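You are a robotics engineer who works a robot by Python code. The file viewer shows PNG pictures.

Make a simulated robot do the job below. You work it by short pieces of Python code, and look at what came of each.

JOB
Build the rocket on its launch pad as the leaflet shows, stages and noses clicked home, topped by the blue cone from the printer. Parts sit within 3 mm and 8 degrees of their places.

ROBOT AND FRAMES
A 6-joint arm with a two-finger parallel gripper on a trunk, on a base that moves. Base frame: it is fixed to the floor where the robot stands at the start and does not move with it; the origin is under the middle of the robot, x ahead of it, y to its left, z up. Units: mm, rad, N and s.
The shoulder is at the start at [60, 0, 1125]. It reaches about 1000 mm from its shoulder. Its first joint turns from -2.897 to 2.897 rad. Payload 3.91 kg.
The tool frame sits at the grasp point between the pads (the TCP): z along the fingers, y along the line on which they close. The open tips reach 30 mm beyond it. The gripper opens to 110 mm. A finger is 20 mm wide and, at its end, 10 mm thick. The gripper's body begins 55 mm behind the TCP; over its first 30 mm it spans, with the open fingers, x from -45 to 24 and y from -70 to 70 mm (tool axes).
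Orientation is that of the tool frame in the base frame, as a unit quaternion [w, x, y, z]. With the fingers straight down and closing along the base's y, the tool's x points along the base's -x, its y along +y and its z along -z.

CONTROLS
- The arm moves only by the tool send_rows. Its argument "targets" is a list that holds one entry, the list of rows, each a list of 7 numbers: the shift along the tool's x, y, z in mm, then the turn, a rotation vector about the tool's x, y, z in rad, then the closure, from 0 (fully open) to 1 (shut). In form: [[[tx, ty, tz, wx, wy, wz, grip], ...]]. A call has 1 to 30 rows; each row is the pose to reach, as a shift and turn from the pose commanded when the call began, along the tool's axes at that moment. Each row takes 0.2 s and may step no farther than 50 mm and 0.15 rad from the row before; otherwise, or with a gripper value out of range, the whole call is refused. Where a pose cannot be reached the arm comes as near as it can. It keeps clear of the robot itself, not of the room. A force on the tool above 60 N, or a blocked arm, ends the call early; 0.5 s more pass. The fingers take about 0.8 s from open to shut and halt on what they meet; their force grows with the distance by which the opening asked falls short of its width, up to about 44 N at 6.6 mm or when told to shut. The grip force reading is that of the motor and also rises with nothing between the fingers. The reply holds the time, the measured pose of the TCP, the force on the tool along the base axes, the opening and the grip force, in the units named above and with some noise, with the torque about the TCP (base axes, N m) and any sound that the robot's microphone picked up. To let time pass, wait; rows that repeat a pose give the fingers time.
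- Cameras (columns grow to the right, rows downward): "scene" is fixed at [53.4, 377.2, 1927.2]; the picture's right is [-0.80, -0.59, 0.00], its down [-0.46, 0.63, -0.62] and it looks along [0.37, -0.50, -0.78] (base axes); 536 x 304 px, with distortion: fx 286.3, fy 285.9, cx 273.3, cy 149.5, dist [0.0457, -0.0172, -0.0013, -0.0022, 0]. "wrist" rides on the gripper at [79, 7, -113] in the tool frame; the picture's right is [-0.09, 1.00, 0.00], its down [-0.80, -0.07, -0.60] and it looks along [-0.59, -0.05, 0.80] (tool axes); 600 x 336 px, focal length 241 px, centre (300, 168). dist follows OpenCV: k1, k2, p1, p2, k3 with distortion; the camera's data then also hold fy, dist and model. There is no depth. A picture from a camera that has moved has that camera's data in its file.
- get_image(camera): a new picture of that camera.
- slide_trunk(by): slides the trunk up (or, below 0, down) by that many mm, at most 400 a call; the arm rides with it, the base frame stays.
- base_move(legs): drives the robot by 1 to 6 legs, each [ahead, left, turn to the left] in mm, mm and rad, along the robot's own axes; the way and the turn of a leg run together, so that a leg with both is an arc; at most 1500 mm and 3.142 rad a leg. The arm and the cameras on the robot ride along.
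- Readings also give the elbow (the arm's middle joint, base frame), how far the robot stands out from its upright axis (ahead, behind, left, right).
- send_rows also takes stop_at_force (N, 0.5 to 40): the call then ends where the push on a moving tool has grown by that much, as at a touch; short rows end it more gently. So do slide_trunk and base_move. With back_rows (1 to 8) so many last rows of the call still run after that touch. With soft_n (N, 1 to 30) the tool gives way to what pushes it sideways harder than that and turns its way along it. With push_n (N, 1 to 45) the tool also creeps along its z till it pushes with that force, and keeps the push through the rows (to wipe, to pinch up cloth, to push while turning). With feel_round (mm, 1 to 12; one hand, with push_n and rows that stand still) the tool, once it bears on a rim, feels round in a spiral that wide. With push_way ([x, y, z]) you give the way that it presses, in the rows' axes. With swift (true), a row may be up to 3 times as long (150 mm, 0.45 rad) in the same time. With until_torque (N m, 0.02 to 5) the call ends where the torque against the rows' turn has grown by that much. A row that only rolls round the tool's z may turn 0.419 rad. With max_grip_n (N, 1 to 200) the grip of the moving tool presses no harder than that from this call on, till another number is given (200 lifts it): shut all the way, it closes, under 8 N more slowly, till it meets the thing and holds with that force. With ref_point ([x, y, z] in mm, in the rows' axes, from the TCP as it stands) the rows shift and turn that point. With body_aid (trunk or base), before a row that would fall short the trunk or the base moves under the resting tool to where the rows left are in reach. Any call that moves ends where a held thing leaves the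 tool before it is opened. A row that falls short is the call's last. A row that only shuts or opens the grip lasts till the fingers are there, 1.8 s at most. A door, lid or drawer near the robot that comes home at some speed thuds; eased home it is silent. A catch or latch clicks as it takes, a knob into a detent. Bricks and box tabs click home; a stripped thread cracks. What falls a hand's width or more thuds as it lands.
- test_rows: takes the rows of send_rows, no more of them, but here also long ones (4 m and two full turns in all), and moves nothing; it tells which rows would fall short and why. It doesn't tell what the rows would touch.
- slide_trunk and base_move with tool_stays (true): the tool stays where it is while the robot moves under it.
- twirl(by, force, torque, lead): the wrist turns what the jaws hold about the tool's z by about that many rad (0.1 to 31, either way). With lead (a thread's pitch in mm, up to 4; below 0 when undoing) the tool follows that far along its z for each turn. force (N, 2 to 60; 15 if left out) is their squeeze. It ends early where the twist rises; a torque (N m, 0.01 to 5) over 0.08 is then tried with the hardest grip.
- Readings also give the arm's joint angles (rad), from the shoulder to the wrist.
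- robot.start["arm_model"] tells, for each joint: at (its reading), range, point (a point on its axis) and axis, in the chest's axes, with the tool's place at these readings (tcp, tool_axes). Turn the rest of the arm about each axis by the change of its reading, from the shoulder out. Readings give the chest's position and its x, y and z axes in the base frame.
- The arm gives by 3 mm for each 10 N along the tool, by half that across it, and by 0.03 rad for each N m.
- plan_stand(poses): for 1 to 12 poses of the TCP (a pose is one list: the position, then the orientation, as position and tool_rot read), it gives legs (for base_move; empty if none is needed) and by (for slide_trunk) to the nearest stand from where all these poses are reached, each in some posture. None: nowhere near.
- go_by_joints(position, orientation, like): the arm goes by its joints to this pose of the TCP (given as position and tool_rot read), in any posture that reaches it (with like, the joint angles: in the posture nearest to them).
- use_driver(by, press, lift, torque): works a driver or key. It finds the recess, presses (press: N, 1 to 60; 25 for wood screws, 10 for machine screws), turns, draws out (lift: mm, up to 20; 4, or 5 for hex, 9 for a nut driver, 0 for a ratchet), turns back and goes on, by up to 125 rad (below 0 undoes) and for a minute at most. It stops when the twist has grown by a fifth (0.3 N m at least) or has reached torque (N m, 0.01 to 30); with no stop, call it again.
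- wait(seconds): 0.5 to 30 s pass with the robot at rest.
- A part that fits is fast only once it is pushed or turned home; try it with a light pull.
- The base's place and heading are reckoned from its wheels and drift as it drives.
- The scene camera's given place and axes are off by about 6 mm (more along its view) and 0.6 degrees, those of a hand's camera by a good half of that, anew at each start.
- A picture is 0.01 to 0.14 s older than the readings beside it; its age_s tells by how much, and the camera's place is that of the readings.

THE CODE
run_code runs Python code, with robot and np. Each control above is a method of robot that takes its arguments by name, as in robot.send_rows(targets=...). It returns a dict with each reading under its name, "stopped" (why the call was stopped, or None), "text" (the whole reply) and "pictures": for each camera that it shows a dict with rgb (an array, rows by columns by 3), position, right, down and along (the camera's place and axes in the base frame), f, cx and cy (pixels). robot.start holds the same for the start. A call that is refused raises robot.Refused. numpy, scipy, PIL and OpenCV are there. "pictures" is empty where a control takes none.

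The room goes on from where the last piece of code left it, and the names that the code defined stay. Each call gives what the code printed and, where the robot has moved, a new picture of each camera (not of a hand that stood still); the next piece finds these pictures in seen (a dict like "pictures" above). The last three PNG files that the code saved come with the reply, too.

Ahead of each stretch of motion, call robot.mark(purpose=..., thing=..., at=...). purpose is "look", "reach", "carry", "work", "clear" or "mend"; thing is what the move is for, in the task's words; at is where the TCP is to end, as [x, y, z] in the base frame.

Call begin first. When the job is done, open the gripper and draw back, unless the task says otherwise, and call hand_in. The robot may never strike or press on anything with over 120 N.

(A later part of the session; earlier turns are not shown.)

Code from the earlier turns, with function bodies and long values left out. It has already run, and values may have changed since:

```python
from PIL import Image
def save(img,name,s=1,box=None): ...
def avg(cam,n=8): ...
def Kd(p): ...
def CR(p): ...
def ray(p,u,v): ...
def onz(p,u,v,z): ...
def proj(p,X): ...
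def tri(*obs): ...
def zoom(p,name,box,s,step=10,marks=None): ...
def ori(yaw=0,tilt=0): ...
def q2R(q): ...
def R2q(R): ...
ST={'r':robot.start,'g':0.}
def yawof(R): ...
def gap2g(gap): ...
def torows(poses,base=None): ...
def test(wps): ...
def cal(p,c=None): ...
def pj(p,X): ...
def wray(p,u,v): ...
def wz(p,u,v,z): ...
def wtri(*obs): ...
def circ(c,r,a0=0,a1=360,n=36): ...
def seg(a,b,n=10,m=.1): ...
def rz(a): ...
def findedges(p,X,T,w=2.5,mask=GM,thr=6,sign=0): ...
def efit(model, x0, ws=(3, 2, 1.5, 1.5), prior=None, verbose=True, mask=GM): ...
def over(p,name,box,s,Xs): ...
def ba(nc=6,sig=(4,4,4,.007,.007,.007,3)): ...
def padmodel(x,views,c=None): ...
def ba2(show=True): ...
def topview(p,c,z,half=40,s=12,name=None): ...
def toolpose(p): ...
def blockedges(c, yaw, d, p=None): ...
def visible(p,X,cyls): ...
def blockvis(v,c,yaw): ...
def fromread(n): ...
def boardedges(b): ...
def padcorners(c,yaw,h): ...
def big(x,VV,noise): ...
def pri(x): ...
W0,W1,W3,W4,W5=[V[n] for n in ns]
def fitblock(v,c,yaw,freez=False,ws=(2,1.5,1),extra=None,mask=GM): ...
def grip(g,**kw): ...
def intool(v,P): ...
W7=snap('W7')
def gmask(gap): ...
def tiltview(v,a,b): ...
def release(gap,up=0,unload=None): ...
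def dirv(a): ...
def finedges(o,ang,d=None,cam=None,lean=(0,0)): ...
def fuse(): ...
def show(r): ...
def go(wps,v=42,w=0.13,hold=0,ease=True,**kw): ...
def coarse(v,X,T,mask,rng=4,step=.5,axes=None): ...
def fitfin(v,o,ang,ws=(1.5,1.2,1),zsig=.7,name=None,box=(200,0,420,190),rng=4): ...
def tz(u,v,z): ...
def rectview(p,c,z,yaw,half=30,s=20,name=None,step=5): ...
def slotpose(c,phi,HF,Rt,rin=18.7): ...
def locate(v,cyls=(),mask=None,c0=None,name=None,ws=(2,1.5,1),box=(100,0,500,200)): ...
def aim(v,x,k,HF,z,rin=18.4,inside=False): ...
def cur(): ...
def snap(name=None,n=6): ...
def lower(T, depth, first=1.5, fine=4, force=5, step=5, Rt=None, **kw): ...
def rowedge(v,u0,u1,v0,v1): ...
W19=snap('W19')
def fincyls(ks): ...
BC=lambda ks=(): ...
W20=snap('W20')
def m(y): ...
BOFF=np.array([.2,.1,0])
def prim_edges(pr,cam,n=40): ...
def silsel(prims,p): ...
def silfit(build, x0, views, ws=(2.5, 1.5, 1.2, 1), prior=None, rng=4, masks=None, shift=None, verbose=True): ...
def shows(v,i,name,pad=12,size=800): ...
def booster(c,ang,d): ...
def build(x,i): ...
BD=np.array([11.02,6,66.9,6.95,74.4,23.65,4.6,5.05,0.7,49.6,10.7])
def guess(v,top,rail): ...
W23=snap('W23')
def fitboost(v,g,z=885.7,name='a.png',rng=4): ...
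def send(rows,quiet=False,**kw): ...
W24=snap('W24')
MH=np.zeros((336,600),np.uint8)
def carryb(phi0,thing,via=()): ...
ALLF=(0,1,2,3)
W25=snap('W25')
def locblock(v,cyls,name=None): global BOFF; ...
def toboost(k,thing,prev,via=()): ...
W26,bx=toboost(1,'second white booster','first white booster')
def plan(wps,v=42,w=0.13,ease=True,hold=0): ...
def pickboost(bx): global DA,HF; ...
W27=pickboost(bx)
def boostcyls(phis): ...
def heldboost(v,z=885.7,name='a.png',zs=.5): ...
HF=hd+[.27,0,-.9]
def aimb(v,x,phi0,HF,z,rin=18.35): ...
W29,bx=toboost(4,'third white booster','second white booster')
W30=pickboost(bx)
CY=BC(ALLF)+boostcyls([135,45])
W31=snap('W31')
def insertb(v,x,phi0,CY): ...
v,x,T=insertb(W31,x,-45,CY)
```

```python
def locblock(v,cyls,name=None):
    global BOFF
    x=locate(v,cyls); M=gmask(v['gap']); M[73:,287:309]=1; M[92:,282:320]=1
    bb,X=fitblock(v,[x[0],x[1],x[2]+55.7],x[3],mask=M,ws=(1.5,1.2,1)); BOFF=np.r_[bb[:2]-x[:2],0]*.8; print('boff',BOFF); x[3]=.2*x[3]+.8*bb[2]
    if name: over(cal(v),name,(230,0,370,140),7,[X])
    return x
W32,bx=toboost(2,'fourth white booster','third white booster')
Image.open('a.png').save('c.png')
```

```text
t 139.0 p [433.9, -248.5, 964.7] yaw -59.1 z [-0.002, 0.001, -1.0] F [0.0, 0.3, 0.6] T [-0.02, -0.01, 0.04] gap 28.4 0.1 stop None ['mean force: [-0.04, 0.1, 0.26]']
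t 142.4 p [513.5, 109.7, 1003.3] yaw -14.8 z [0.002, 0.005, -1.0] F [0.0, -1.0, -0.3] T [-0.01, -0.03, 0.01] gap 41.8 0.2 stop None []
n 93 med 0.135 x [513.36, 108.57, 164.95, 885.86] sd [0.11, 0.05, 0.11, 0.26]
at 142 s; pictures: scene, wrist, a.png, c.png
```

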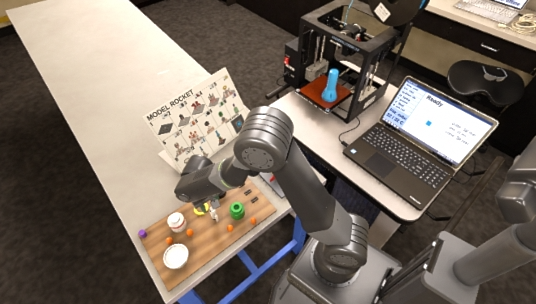

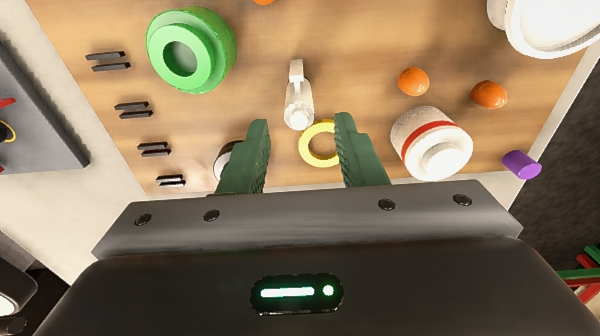

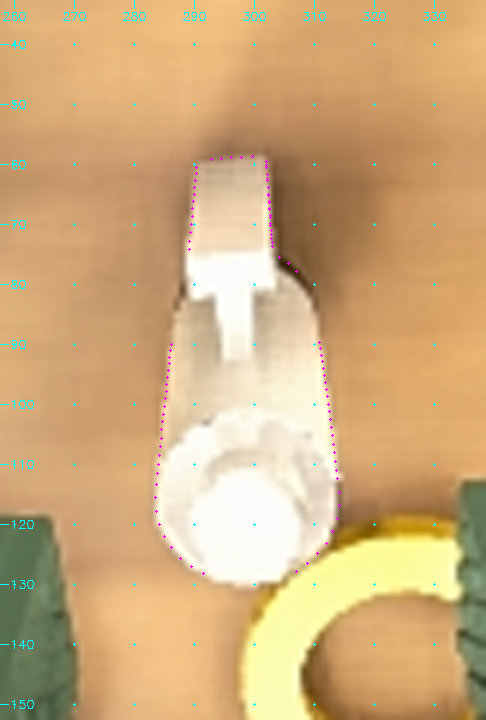

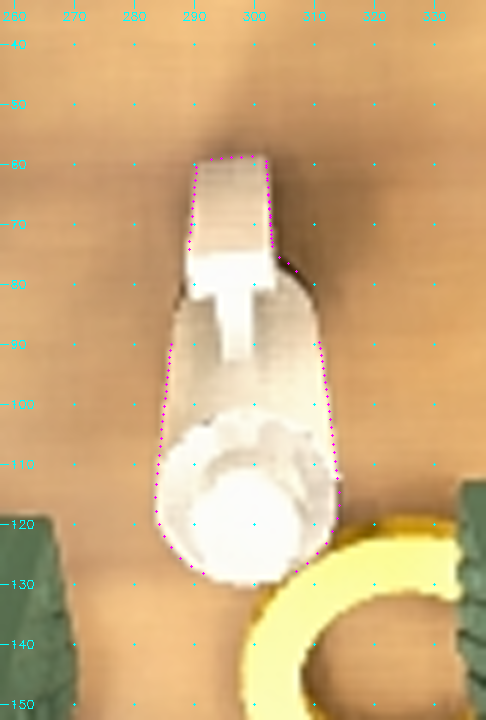

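```python
W33=pickboost(bx)
PAD=np.array([413.3,-212.8,891.4])
r=carryb(-135,'fourth white booster')
CY=BC(ALLF)+boostcyls([135,45,-45])
W34=snap('W34'); x=locblock(W34,CY,'b.png'); T,Rt=aimb(W34,x,-135,HF,3)
```

```text
t 143.6 p [513.5, 107.8, 952.6] yaw -14.7 z [0.001, 0.004, -1.0] F [-0.3, 0.5, -0.4] T [0.01, 0.0, -0.02] gap 41.8 0.0 stop None []
t 144.6 p [514.1, 107.4, 953.6] yaw -14.8 z [0.004, -0.003, -1.0] F [0.6, -0.5, 2.4] T [-0.04, 0.0, 0.0] gap 20.6 43.4 stop None ['mean force: [0.07, -0.33, 1.06]']
n 31 med 0.298 x [0.4, 1.0, 64.81] sd [0.34, 0.28, 0.56]
head [24.05 -0.31 64.71] dyaw 1.0
t 149.5 p [376.0, -236.7, 1020.7] yaw -150.6 z [-0.0, 0.0, -1.0] F [0.1, -0.5, -0.7] T [0.01, 0.04, -0.02] gap 20.6 44.0 stop None []
n 50 med 0.145 x [412.033, -212.557, 891.763, -14.575, 0.073, -0.333] sd [0.141, 0.116, 0.175, 0.05, 0.641, 0.706]
n 83 med 0.295 x [412.173, -212.332, -15.466, 947.463] sd [0.067, 0.067, 0.146, 0.0]
boff [0.11 0.18 0.  ]
shift [-0.91  3.24 -6.47] in tool [ 0.8  -3.27  6.47] dyaw -0.73
at 149 s; pictures: scene, wrist, a.png, b.png
```

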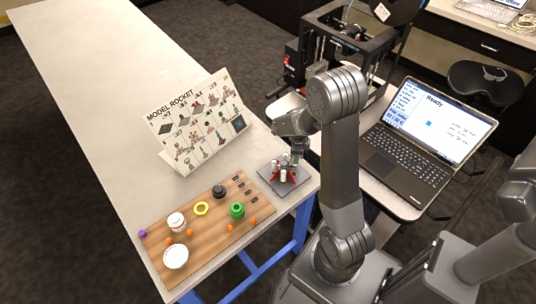

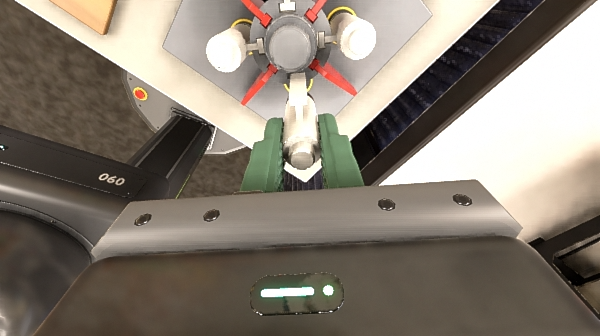

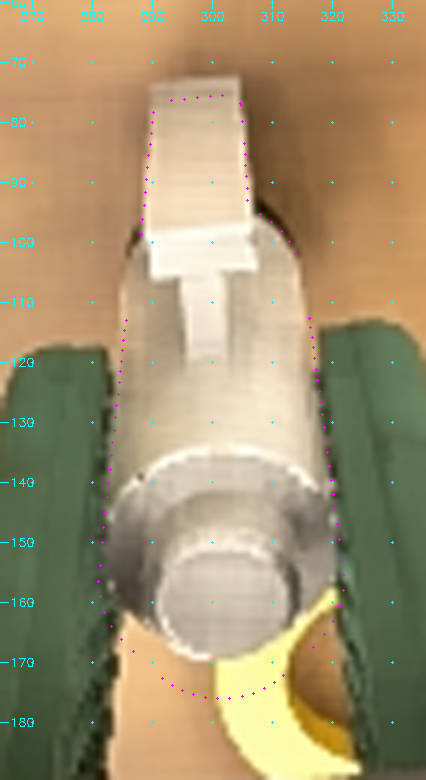

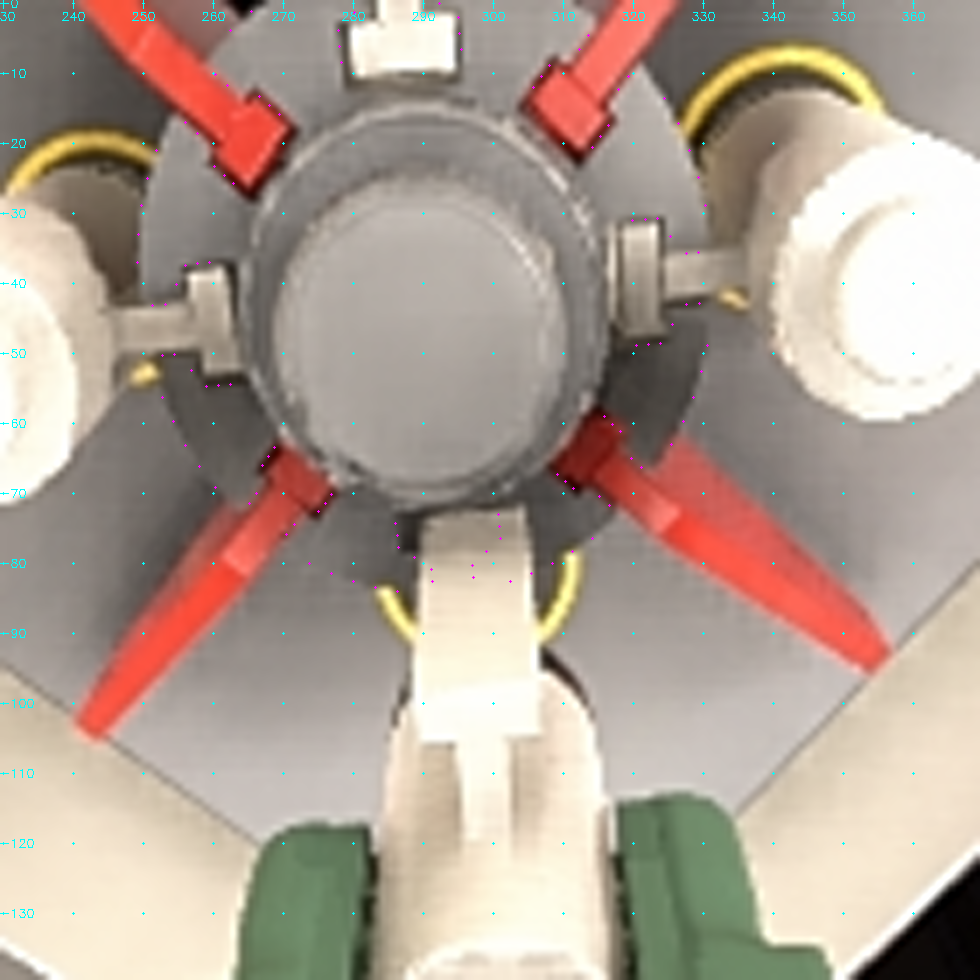

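```python
def heldboost(v,z=885.7,name='a.png',zs=.3,x0=-.3):
    t=v['tcp']; R=v['R']
    def ax(x): return t+R.apply([x[0],.1,x[2]])
    x=silfit(lambda x,i:booster(ax(x),yawof(R)+180+x[1],BD),[x0,0,t[2]-z],[v],rng=0,ws=(1.5,1.2,1),masks=[MH],prior=lambda x:(x[2]-t[2]+z)/zs*.3)
    shows(v,0,name,pad=15)
    hd=intool(v,ax(x)+np.r_[BD[5]*dirv(yawof(R)+180+x[1]),0]); print('head',hd,'dyaw',round(x[1],2)); return hd,x[1]
hd,DA=heldboost(W33,885.3,x0=1.3)
for v_ in(W24,W27,W30,W33): print(rowedge(v_,294,301,68,80),tz(297.5,rowedge(v_,294,301,68,80),68.3-.7))
```

```text
n 40 med 0.242 x [1.44, 0.81, 68.88] sd [0.2, 0.19, 0.33]
head [25.09 -0.24 68.78] dyaw 0.81
75.14848683258901 [23.47 -0.28 67.6 ]
75.7821017017953 [23.03 -0.32 67.6 ]
76.34362103597667 [22.64 -0.35 67.6 ]
72.63450316907989 [25.19 -0.12 67.6 ]
at 149 s; pictures: a.png
```

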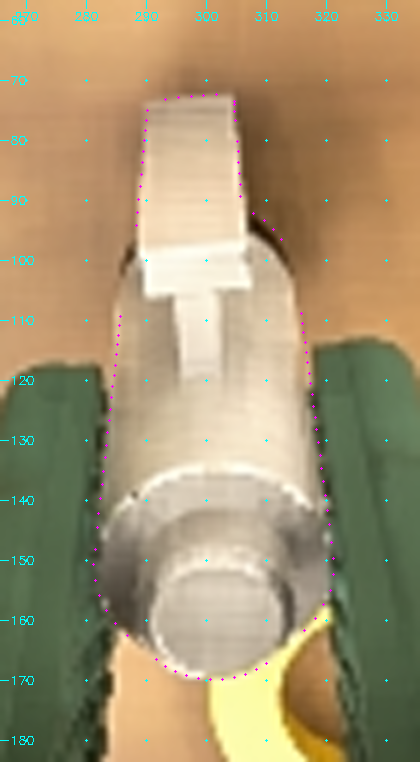

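```python
HF=np.array([25.35,-.24,68.2])
v,x,T=insertb(W34,x,-135,CY)
```

```text
shift [-1.81  2.74 -2.59] in tool [-0.23 -3.27  2.59] dyaw -0.54
t 150.8 p [373.5, -232.3, 1018.4] yaw -151.0 z [0.001, 0.0, -1.0] F [-0.1, 1.1, -1.1] T [-0.02, -0.02, -0.03] gap 20.6 43.9 stop None []
n 56 med 0.063 x [412.534, -212.199, 892.076, -14.45, -0.11, -0.183] sd [0.054, 0.051, 0.059, 0.02, 0.295, 0.304]
n 73 med 0.3 x [412.397, -211.958, -15.12, 947.776] sd [0.078, 0.074, 0.163, 0.0]
boff [-0.11  0.19  0.  ]
shift [ 0.86 -1.43  0.57] in tool [ 0.06  1.67 -0.57] dyaw 0.00
t 152.3 p [374.3, -233.1, 1016.6] yaw -151.0 z [0.001, 0.001, -1.0] F [0.9, 0.0, -0.8] T [0.04, 0.0, 0.05] gap 20.6 44.1 stop stopped in row 5: the force on the tool changed by as much as was asked; the commanded pose now lies on the row's line, as far along as the tool got []
n 52 med 0.118 x [411.895, -212.28, 892.049, -14.621, 0.22, -0.471] sd [0.118, 0.096, 0.117, 0.04, 0.547, 0.628]
n 80 med 0.235 x [412.163, -212.024, -15.61, 947.749] sd [0.049, 0.052, 0.11, 0.0]
boff [0.21 0.2  0.  ]
shift [-0.32 -0.58 -0.65] in tool [-0.56  0.36  0.65] dyaw 0.00
at 152 s; pictures: scene, wrist, b.png
```

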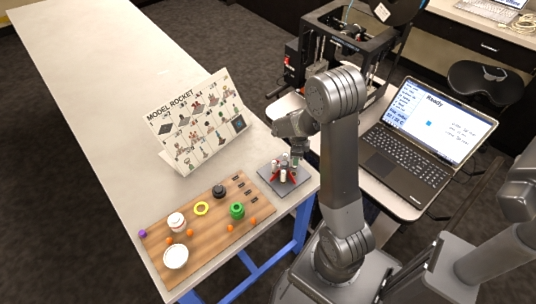

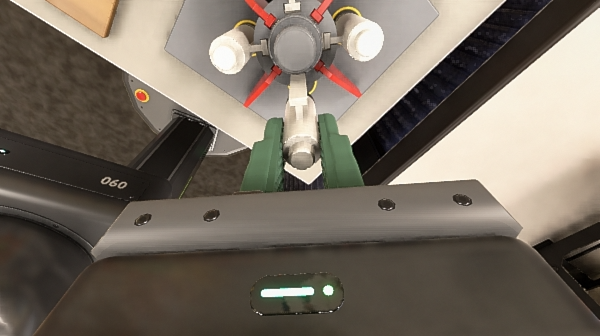

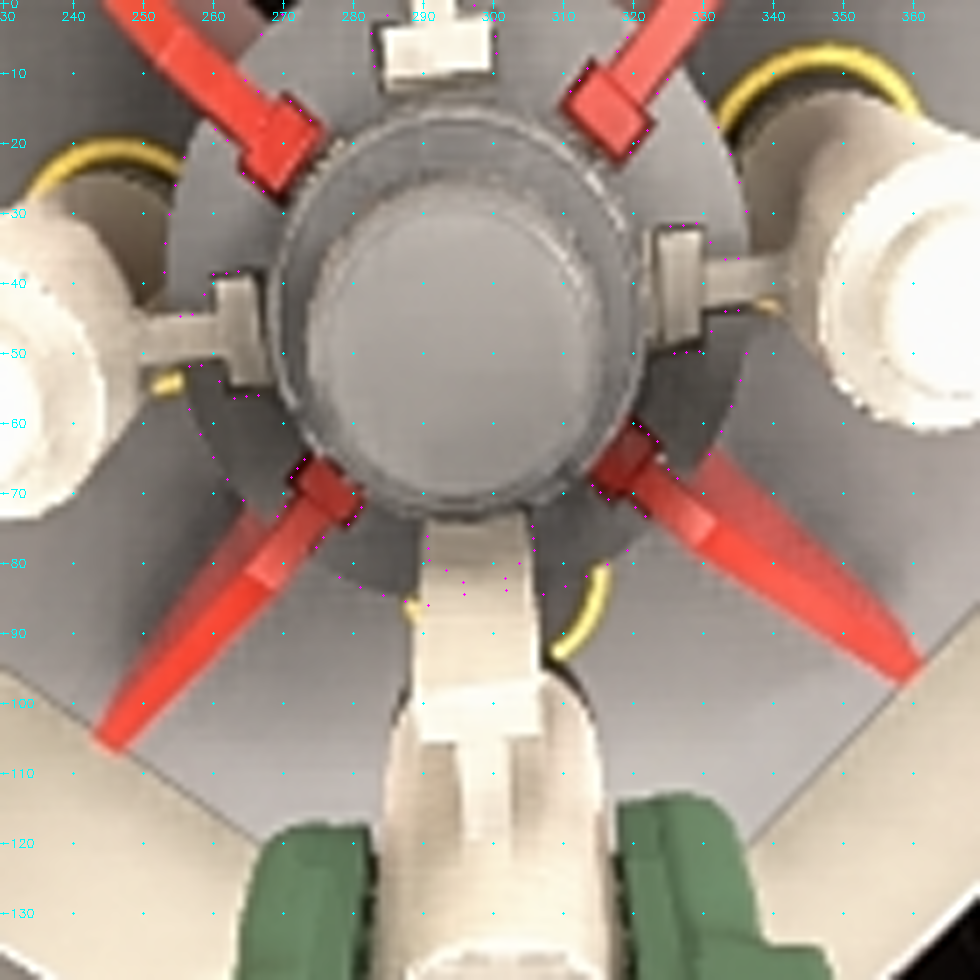

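```python
p0,_=cur(); T2=p0+(T-p0)*.7
r=lower(T2,54,first=-.4,force=5)
v=snap(); x=locblock(v,CY,'b.png'); T,Rt=aimb(v,x,-135,HF,0)
```

```text
t 155.8 p [374.3, -233.0, 965.2] yaw -151.0 z [0.0, 0.0, -1.0] F [0.4, -1.4, -0.5] T [0.0, 0.02, 0.0] gap 20.6 44.3 stop stopped in row 14: the force on the tool changed by as much as was asked; the commanded pose now lies on the row's line, as far along as the tool got []
n 39 med 0.114 x [412.508, -212.403, 892.02, -14.4, 0.867, -0.639] sd [0.082, 0.1, 0.075, 0.03, 0.768, 0.66]
n 73 med 0.244 x [412.524, -212.321, -15.953, 947.72] sd [0.04, 0.043, 0.094, 0.0]
boff [0.01 0.07 0.  ]
shift [ 0.05 -0.68 50.7 ] in tool [ -0.27   0.61 -50.7 ] dyaw -0.46
at 156 s; pictures: scene, wrist, b.png
```

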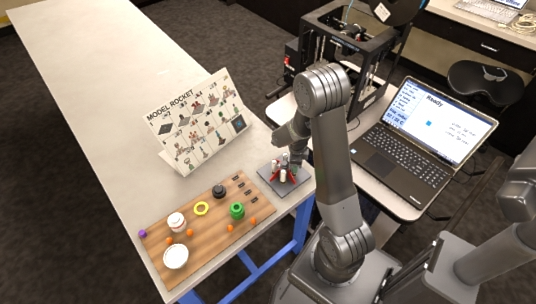

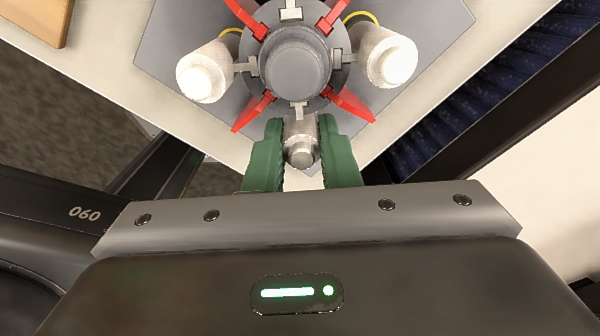

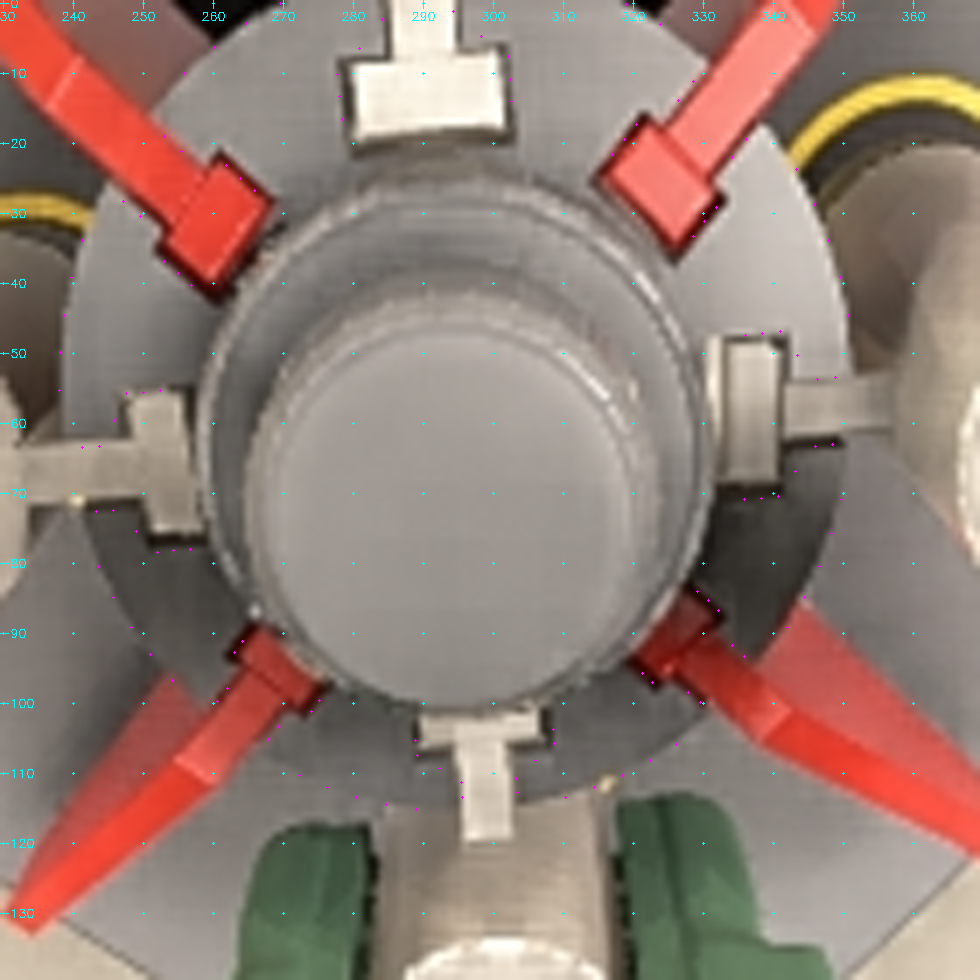

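```python
zoom(W26,'a.png',(0,0,250,260),5)
zoom(W32,'b.png',(280,0,600,200),4)
zoom(W23,'c.png',(300,0,600,170),4)
```

```text
at 156 s; pictures: a.png, b.png, c.png
```

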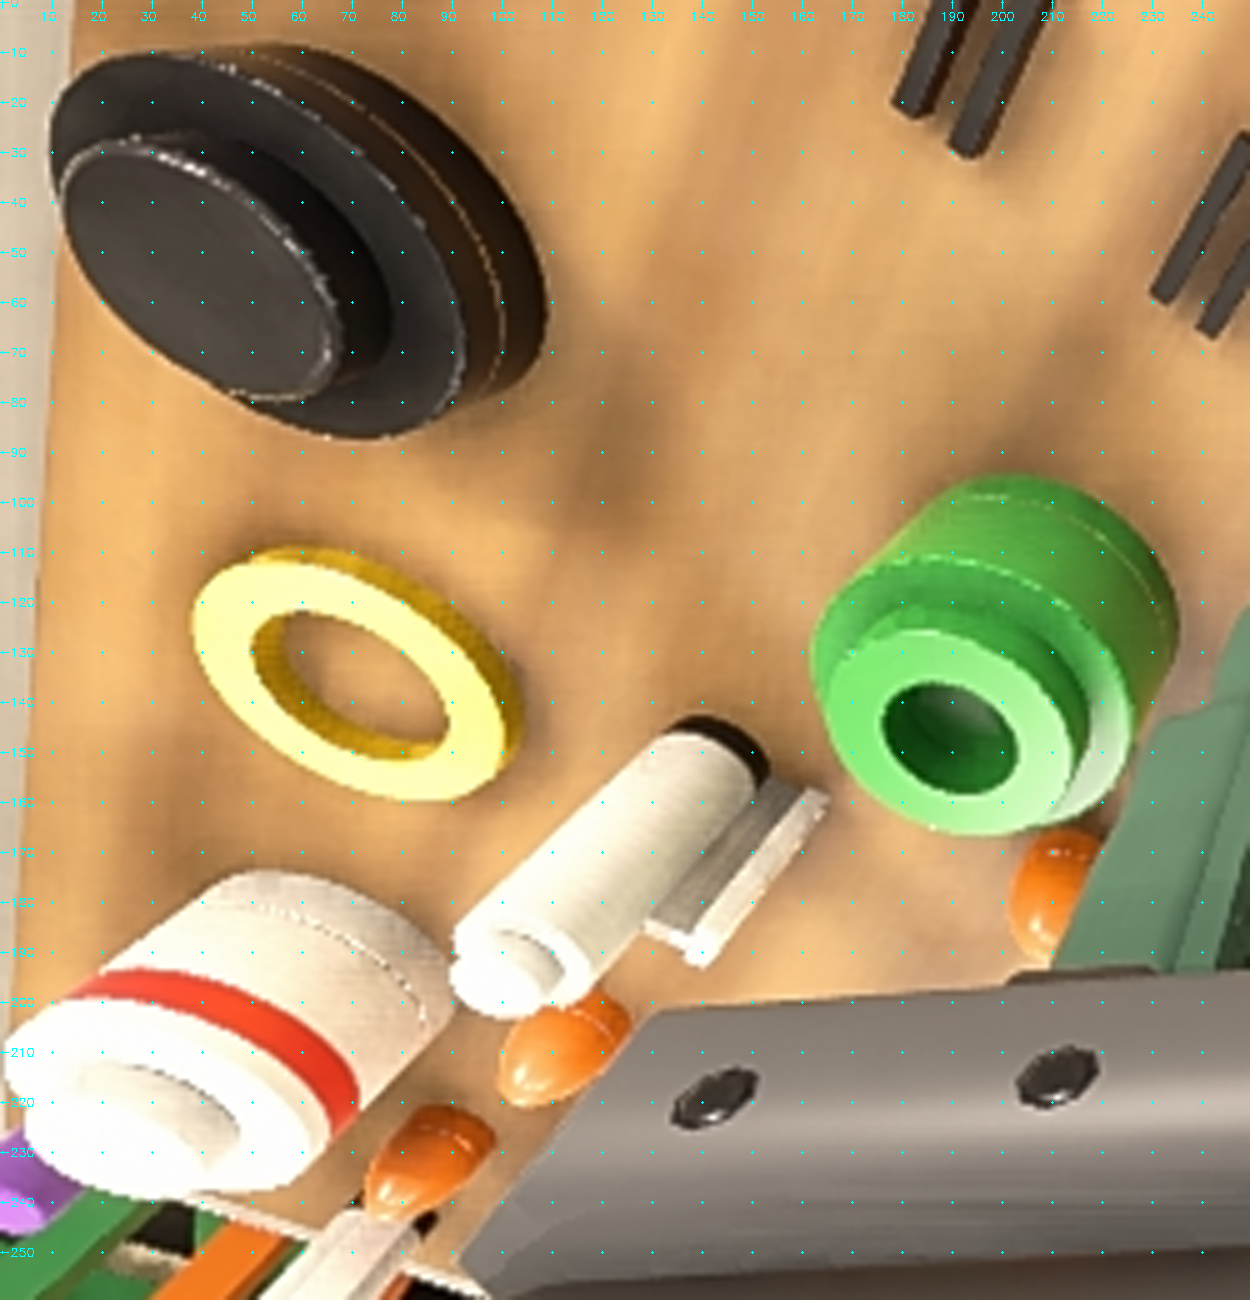

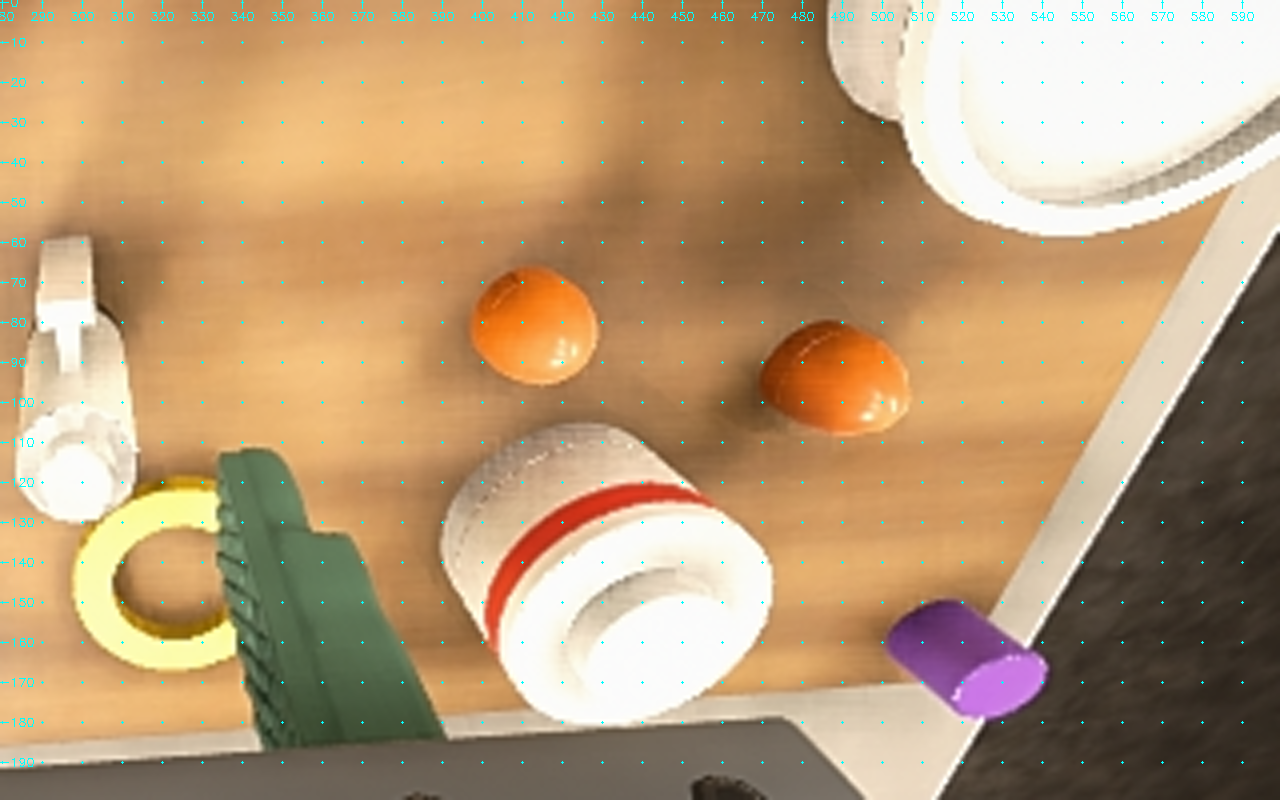

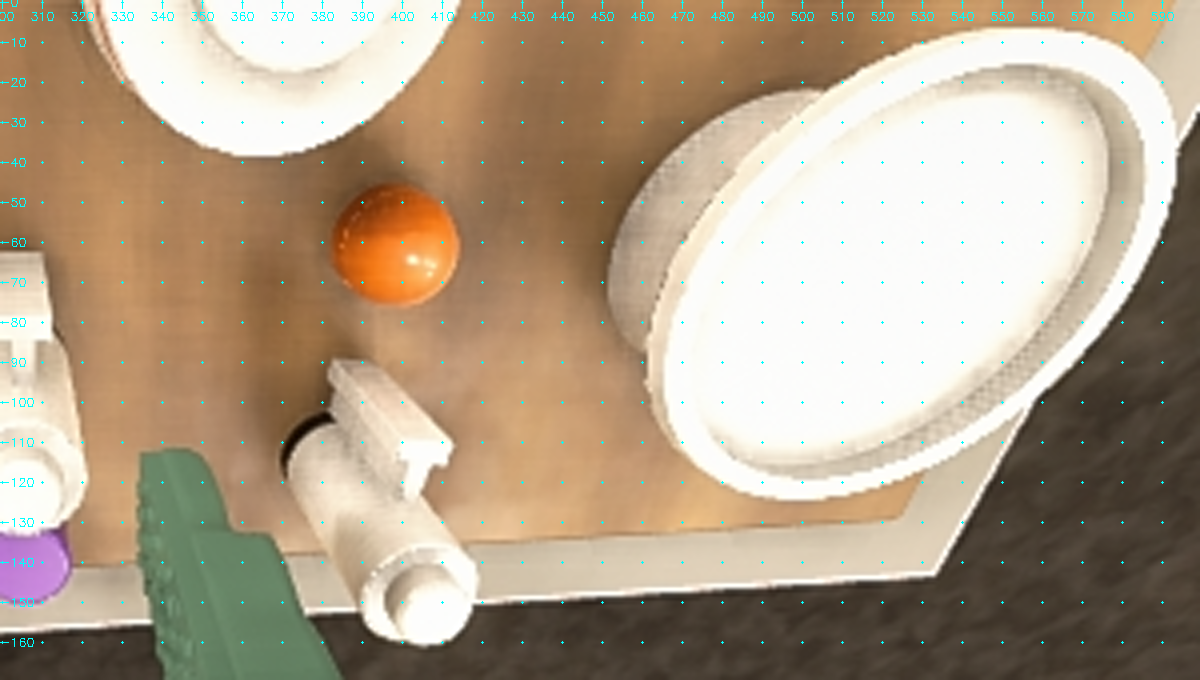

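```python
Z0=885.7
def lathe(c,segs): c=np.array(c,float); return [('cyl',c,r0,c[2]+z0,r1,c[2]+z1) for r0,z0,r1,z1 in segs]
def multi(fn,x0,vs,name=None,ws=(4,3,2,1.5,1.2),k=0,sig=.7):
    n=len(x0)
    x=silfit(lambda x,i:lathe(np.r_[x[:2],Z0]+x[n+3*i:n+3*i+3],fn(x[2:n])),np.r_[x0,np.zeros(3*len(vs))],vs,ws=ws,prior=lambda x:x[n:]/sig*.3,rng=0,verbose=False)
    print(np.round(x[:n],2).tolist(),'off',np.abs(x[n:]).max().round(1))
    if name: shows(vs[k],k,name,size=500)
    return x[:n]
two=lambda d:[(d[0],0,d[0],d[1]),(d[2],d[1],d[2],d[3])]
print('black',wtri((W26,40,54),(W7,579,173)),'white',wtri((W32,441,162.5),(W1,349,159.5)),'purple',wtri((W32,529,170),(W5,518.5,161.5),(W23,306,141)),'green',wtri((W26,189.7,147),(W4,361.8,85)),'ring',wtri((W26,69.7,136.5),(W1,289,146.3)))
print('cup',wtri((W23,527,65),(W1,403,80)))
for nm,v_,uv in(('n3',W32,(411.5,80.5)),('n4',W32,(485,93)),('n1',W1,(193,37)),('n2',W1,(257.5,61))): print(nm,wz(v_,*uv,Z0+8))
```

```text
black (array([571.45,  20.63, 917.4 ]), [0.55, 0.55]) white (array([602.56, 209.78, 941.18]), [0.09, 0.09]) purple (array([672.48, 310.85, 911.8 ]), [0.45, 1.15, 0.96]) green (array([451.42,  43.13, 940.5 ]), [0.35, 0.35]) ring (array([579.72, 114.36, 894.36]), [1.61, 1.61])
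cup (array([500.07, 296.44, 927.88]), [2.34, 2.34])
n3 [541.11 206.47 893.7 ]
n4 [576.14 270.05 893.7 ]
n1 [383.67  36.3  893.7 ]
n2 [434.29 109.81 893.7 ]
at 156 s; pictures: none, as the robot has not moved
```

```python
W7['gap']=55
BLACK=multi(two,[571.5,20.6,28,21,17,31.7],[W26,W7,W19,W25],'a.png')
WHITE=multi(two,[602.5,209.8,28,46,16,55.5],[W32,W4,W26,W33,W1],'b.png')
GREEN=multi(two,[451.4,43.1,28,43,19,54],[W26,W4,W32,W20],'c.png')
RING=multi(lambda d:[(d[0],0,d[0],d[1])],[579.7,114.4,27,6],[W26,W32,W25,W1])
PURP=multi(lambda d:[(d[0],0,d[0],d[1])],[672.5,310.8,10,26],[W32,W5,W29])
```

```text
[571.43, 20.47, 27.61, 21.28, 16.54, 33.28] off 1.3
[600.89, 210.92, 28.23, 49.12, 15.01, 61.15] off 2.6
[453.28, 44.67, 27.65, 38.94, 20.56, 50.72] off 1.6
[583.91, 115.16, 28.75, 0.58] off 6.6
[673.13, 310.8, 10.8, 26.37] off 1.0
at 156 s; pictures: a.png, b.png, c.png
```

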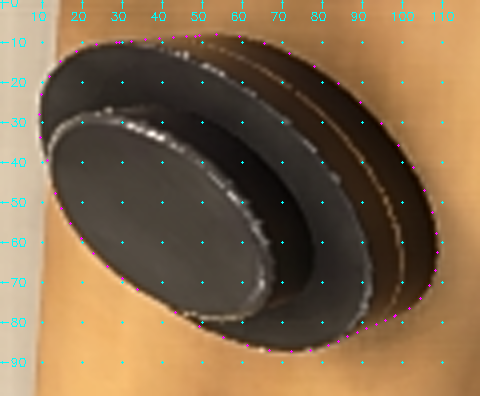

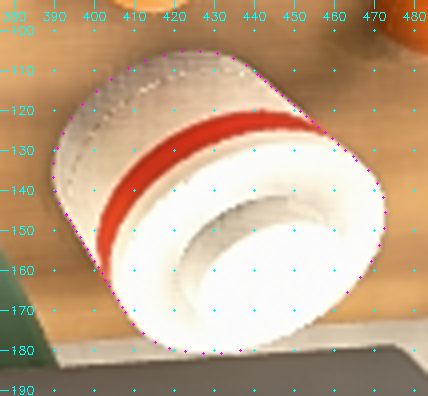

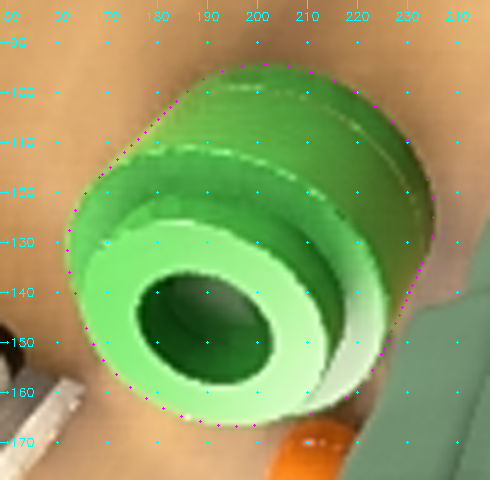

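```python
def leave(gap,prev,zup):
    p0,Rc=cur(); robot.mark(purpose='clear',thing=prev,at=[p0[0],p0[1],zup]); release(gap)
def reach(xy,zh,yaw,gap,thing,zg,zup,ztravel):
    p0,Rc=cur(); xy=np.array(xy[:2],float); d=xy-p0[:2]; d/=np.linalg.norm(d); Rt=ori(yaw)
    robot.mark(purpose='reach',thing=thing,at=[xy[0],xy[1],zg])
    z2=min(ztravel,max(zh+25,1010))
    go([([p0[0],p0[1],zup],),([*(p0[:2]+18*d),ztravel],),([*(xy-20*d),z2],Rt,gap2g(gap)),([xy[0],xy[1],zh],Rt)],v=46,w=.14)
    return snap()
leave(29,'fourth white booster',1005)
W35=reach([581,114.5],960,-104.5,74,'yellow ring',917,1005,1026)
zoom(W35,'a.png',(230,30,380,160),7)
```

```text
t 156.6 p [374.5, -233.0, 964.1] yaw -151.0 z [-0.001, 0.002, -1.0] F [0.4, 0.6, 0.5] T [-0.02, -0.01, 0.04] gap 28.4 0.1 stop None ['mean force: [-0.11, -0.22, 0.6]']
t 160.2 p [580.8, 113.8, 960.8] yaw -104.6 z [-0.001, -0.002, -1.0] F [0.3, 1.2, 0.2] T [-0.01, -0.01, 0.01] gap 73.9 0.1 stop None []
at 160 s; pictures: scene, wrist, a.png
```

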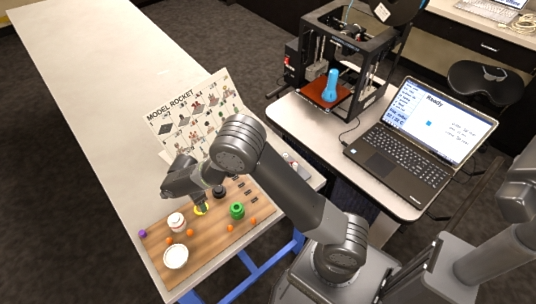

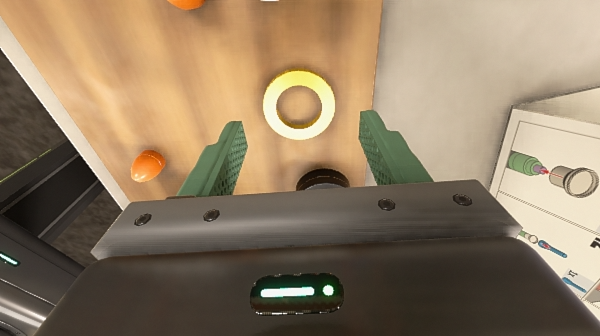

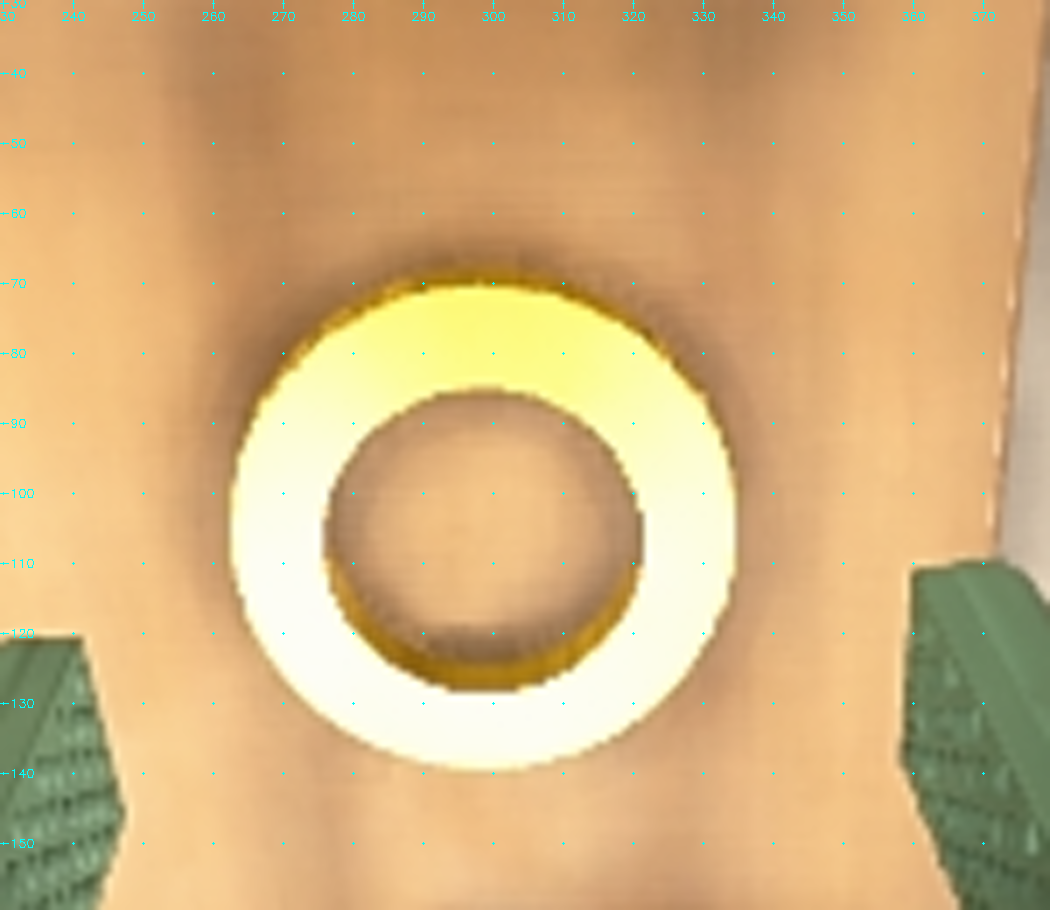

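```python
def fitcirc(v,c,rs,ws=(3,2,1.2,1),mask=None,zs=None,free_r=False,arcs=None,name=None,sign=None):
    # circles (r,dz) about c; returns x,y,z(,radii)
    mask=gmask(v['gap']) if mask is None else mask; p=cal(v); n=len(rs)
    def m(x): return [(p,*circ([x[0],x[1],x[2]+dz],x[3+i] if free_r and i>0 else r,*(arcs[i] if arcs else (0,360)),n=48),sign[i] if sign else 0) for i,(r,dz) in enumerate(rs)]
    x0=np.r_[c,[r for r,dz in rs]] if free_r else np.array(c,float)
    x=efit(m,x0,ws=ws,mask=mask,prior=(lambda x:np.array([(x[2]-c[2])/zs*.3])) if zs else None)
    if name: ST['sil']=[np.concatenate([q[1] for q in m(x)])]; shows(v,0,name,size=700)
    return x
c=wz(W35,298.7,106.5,891.7); print(c)
xr=fitcirc(W35,c,[(28,0),(17.7,0)],free_r=True,name='a.png')
print(wz(W35,298.5,124,885.7)-xr[:3],wz(W35,298.5,128.3,891.7)-xr[:3])
```

```text
[579.12 113.37 891.7 ]
n 96 med 0.094 x [578.842, 112.885, 893.235, 29.053, 17.708] sd [0.023, 0.046, 0.112, 0.0, 0.021]
[ -5.95 -16.43  -7.54] [ -6.24 -17.27  -1.54]
at 160 s; pictures: a.png
```

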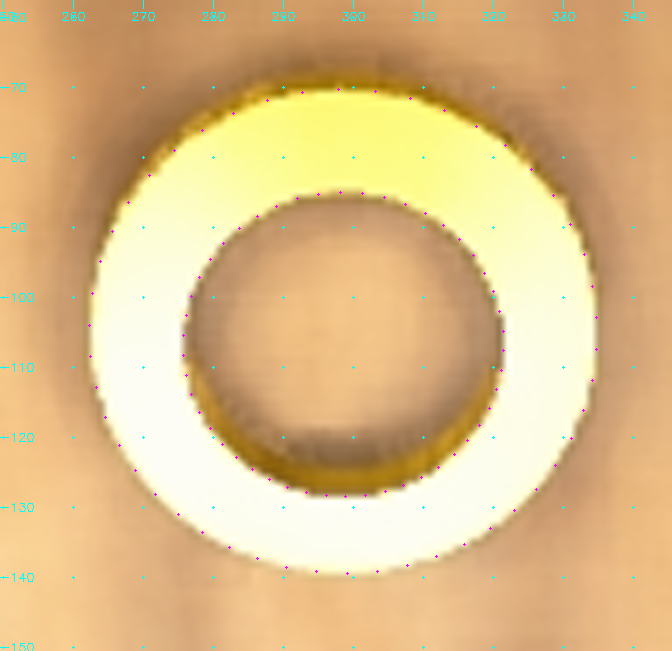

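```python
r=go([([xr[0],xr[1]+.2,926],ori(-104.5))],v=20)
v=snap(); x2=fitcirc(v,xr[:3],[(28,0),(17.7,0)],mask=gmask(v['gap']))
r=go([([x2[0],x2[1]+.2,x2[2]-7.5+31.7],)],v=5,ease=False,stop_at_force=5)
r=grip(1.0)
W36=snap('W36'); x3=fitcirc(W36,x2[:3],[(28,0),(17.7,0)],name='a.png'); HR=intool(W36,x3[:3]); print(HR)
```

```text
t 161.4 p [578.4, 113.8, 924.2] yaw -104.6 z [-0.001, -0.001, -1.0] F [0.2, 0.1, 0.1] T [-0.02, 0.01, 0.0] gap 73.9 0.1 stop None []
n 95 med 0.118 x [579.365, 114.351, 892.376] sd [0.025, 0.046, 0.091]
t 162.2 p [579.2, 113.5, 918.0] yaw -104.6 z [-0.001, -0.001, -1.0] F [0.6, 1.2, 0.9] T [0.02, 0.0, 0.0] gap 73.9 0.0 stop None []
t 163.6 p [578.9, 113.5, 918.2] yaw -104.7 z [-0.002, -0.002, -1.0] F [-1.6, 0.0, 2.1] T [0.03, -0.03, 0.01] gap 54.3 44.6 stop None ['mean force: [-0.13, -0.26, 1.04]']
n 82 med 0.128 x [578.902, 113.6, 893.678] sd [0.028, 0.052, 0.101]
[ 0.12  0.02 24.5 ]
at 164 s; pictures: scene, wrist, a.png
```

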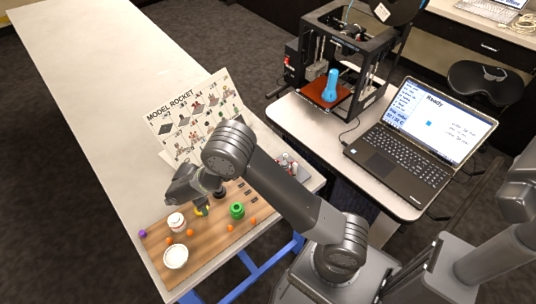

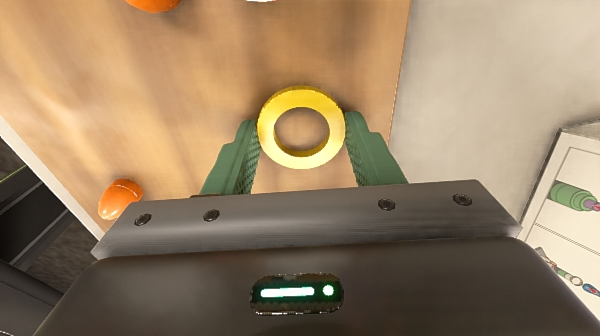

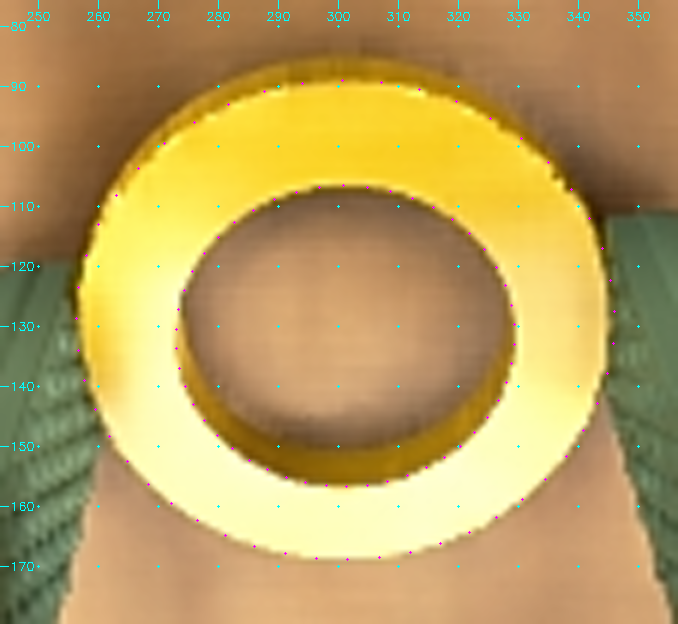

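```python
def carry(T,yaw,thing,zend,zlift,ztravel,via=()):
    p0,Rc=cur(); T=np.array(T,float); d=T[:2]-p0[:2]; d/=np.linalg.norm(d); Rt=ori(yaw)
    robot.mark(purpose='carry',thing=thing,at=[T[0],T[1],zend])
    go([([p0[0],p0[1],zlift],),([*(p0[:2]+25*d),max(zlift+15,(zlift+ztravel)/2)],),*via,([*(T[:2]-130*d),ztravel],),([*(T[:2]-14*d),ztravel],Rt),([T[0],T[1],(T[2]+ztravel)/2],Rt),(T,Rt)],v=46,w=.14)
    return snap()
PAD=np.array([412.9,-212.5,891.6])
W37=carry([PAD[0],PAD[1],1008],-105,'yellow ring',980,990,1030)
CY=BC(ALLF)+boostcyls([135,45,-45,-135])
zoom(W37,'a.png',(200,0,400,190),6)
```

```text
t 167.2 p [416.1, -209.9, 1008.4] yaw -104.6 z [-0.001, -0.001, -1.0] F [-0.3, -0.7, -0.4] T [-0.01, -0.02, -0.02] gap 54.3 44.7 stop None []
at 167 s; pictures: scene, wrist, a.png
```

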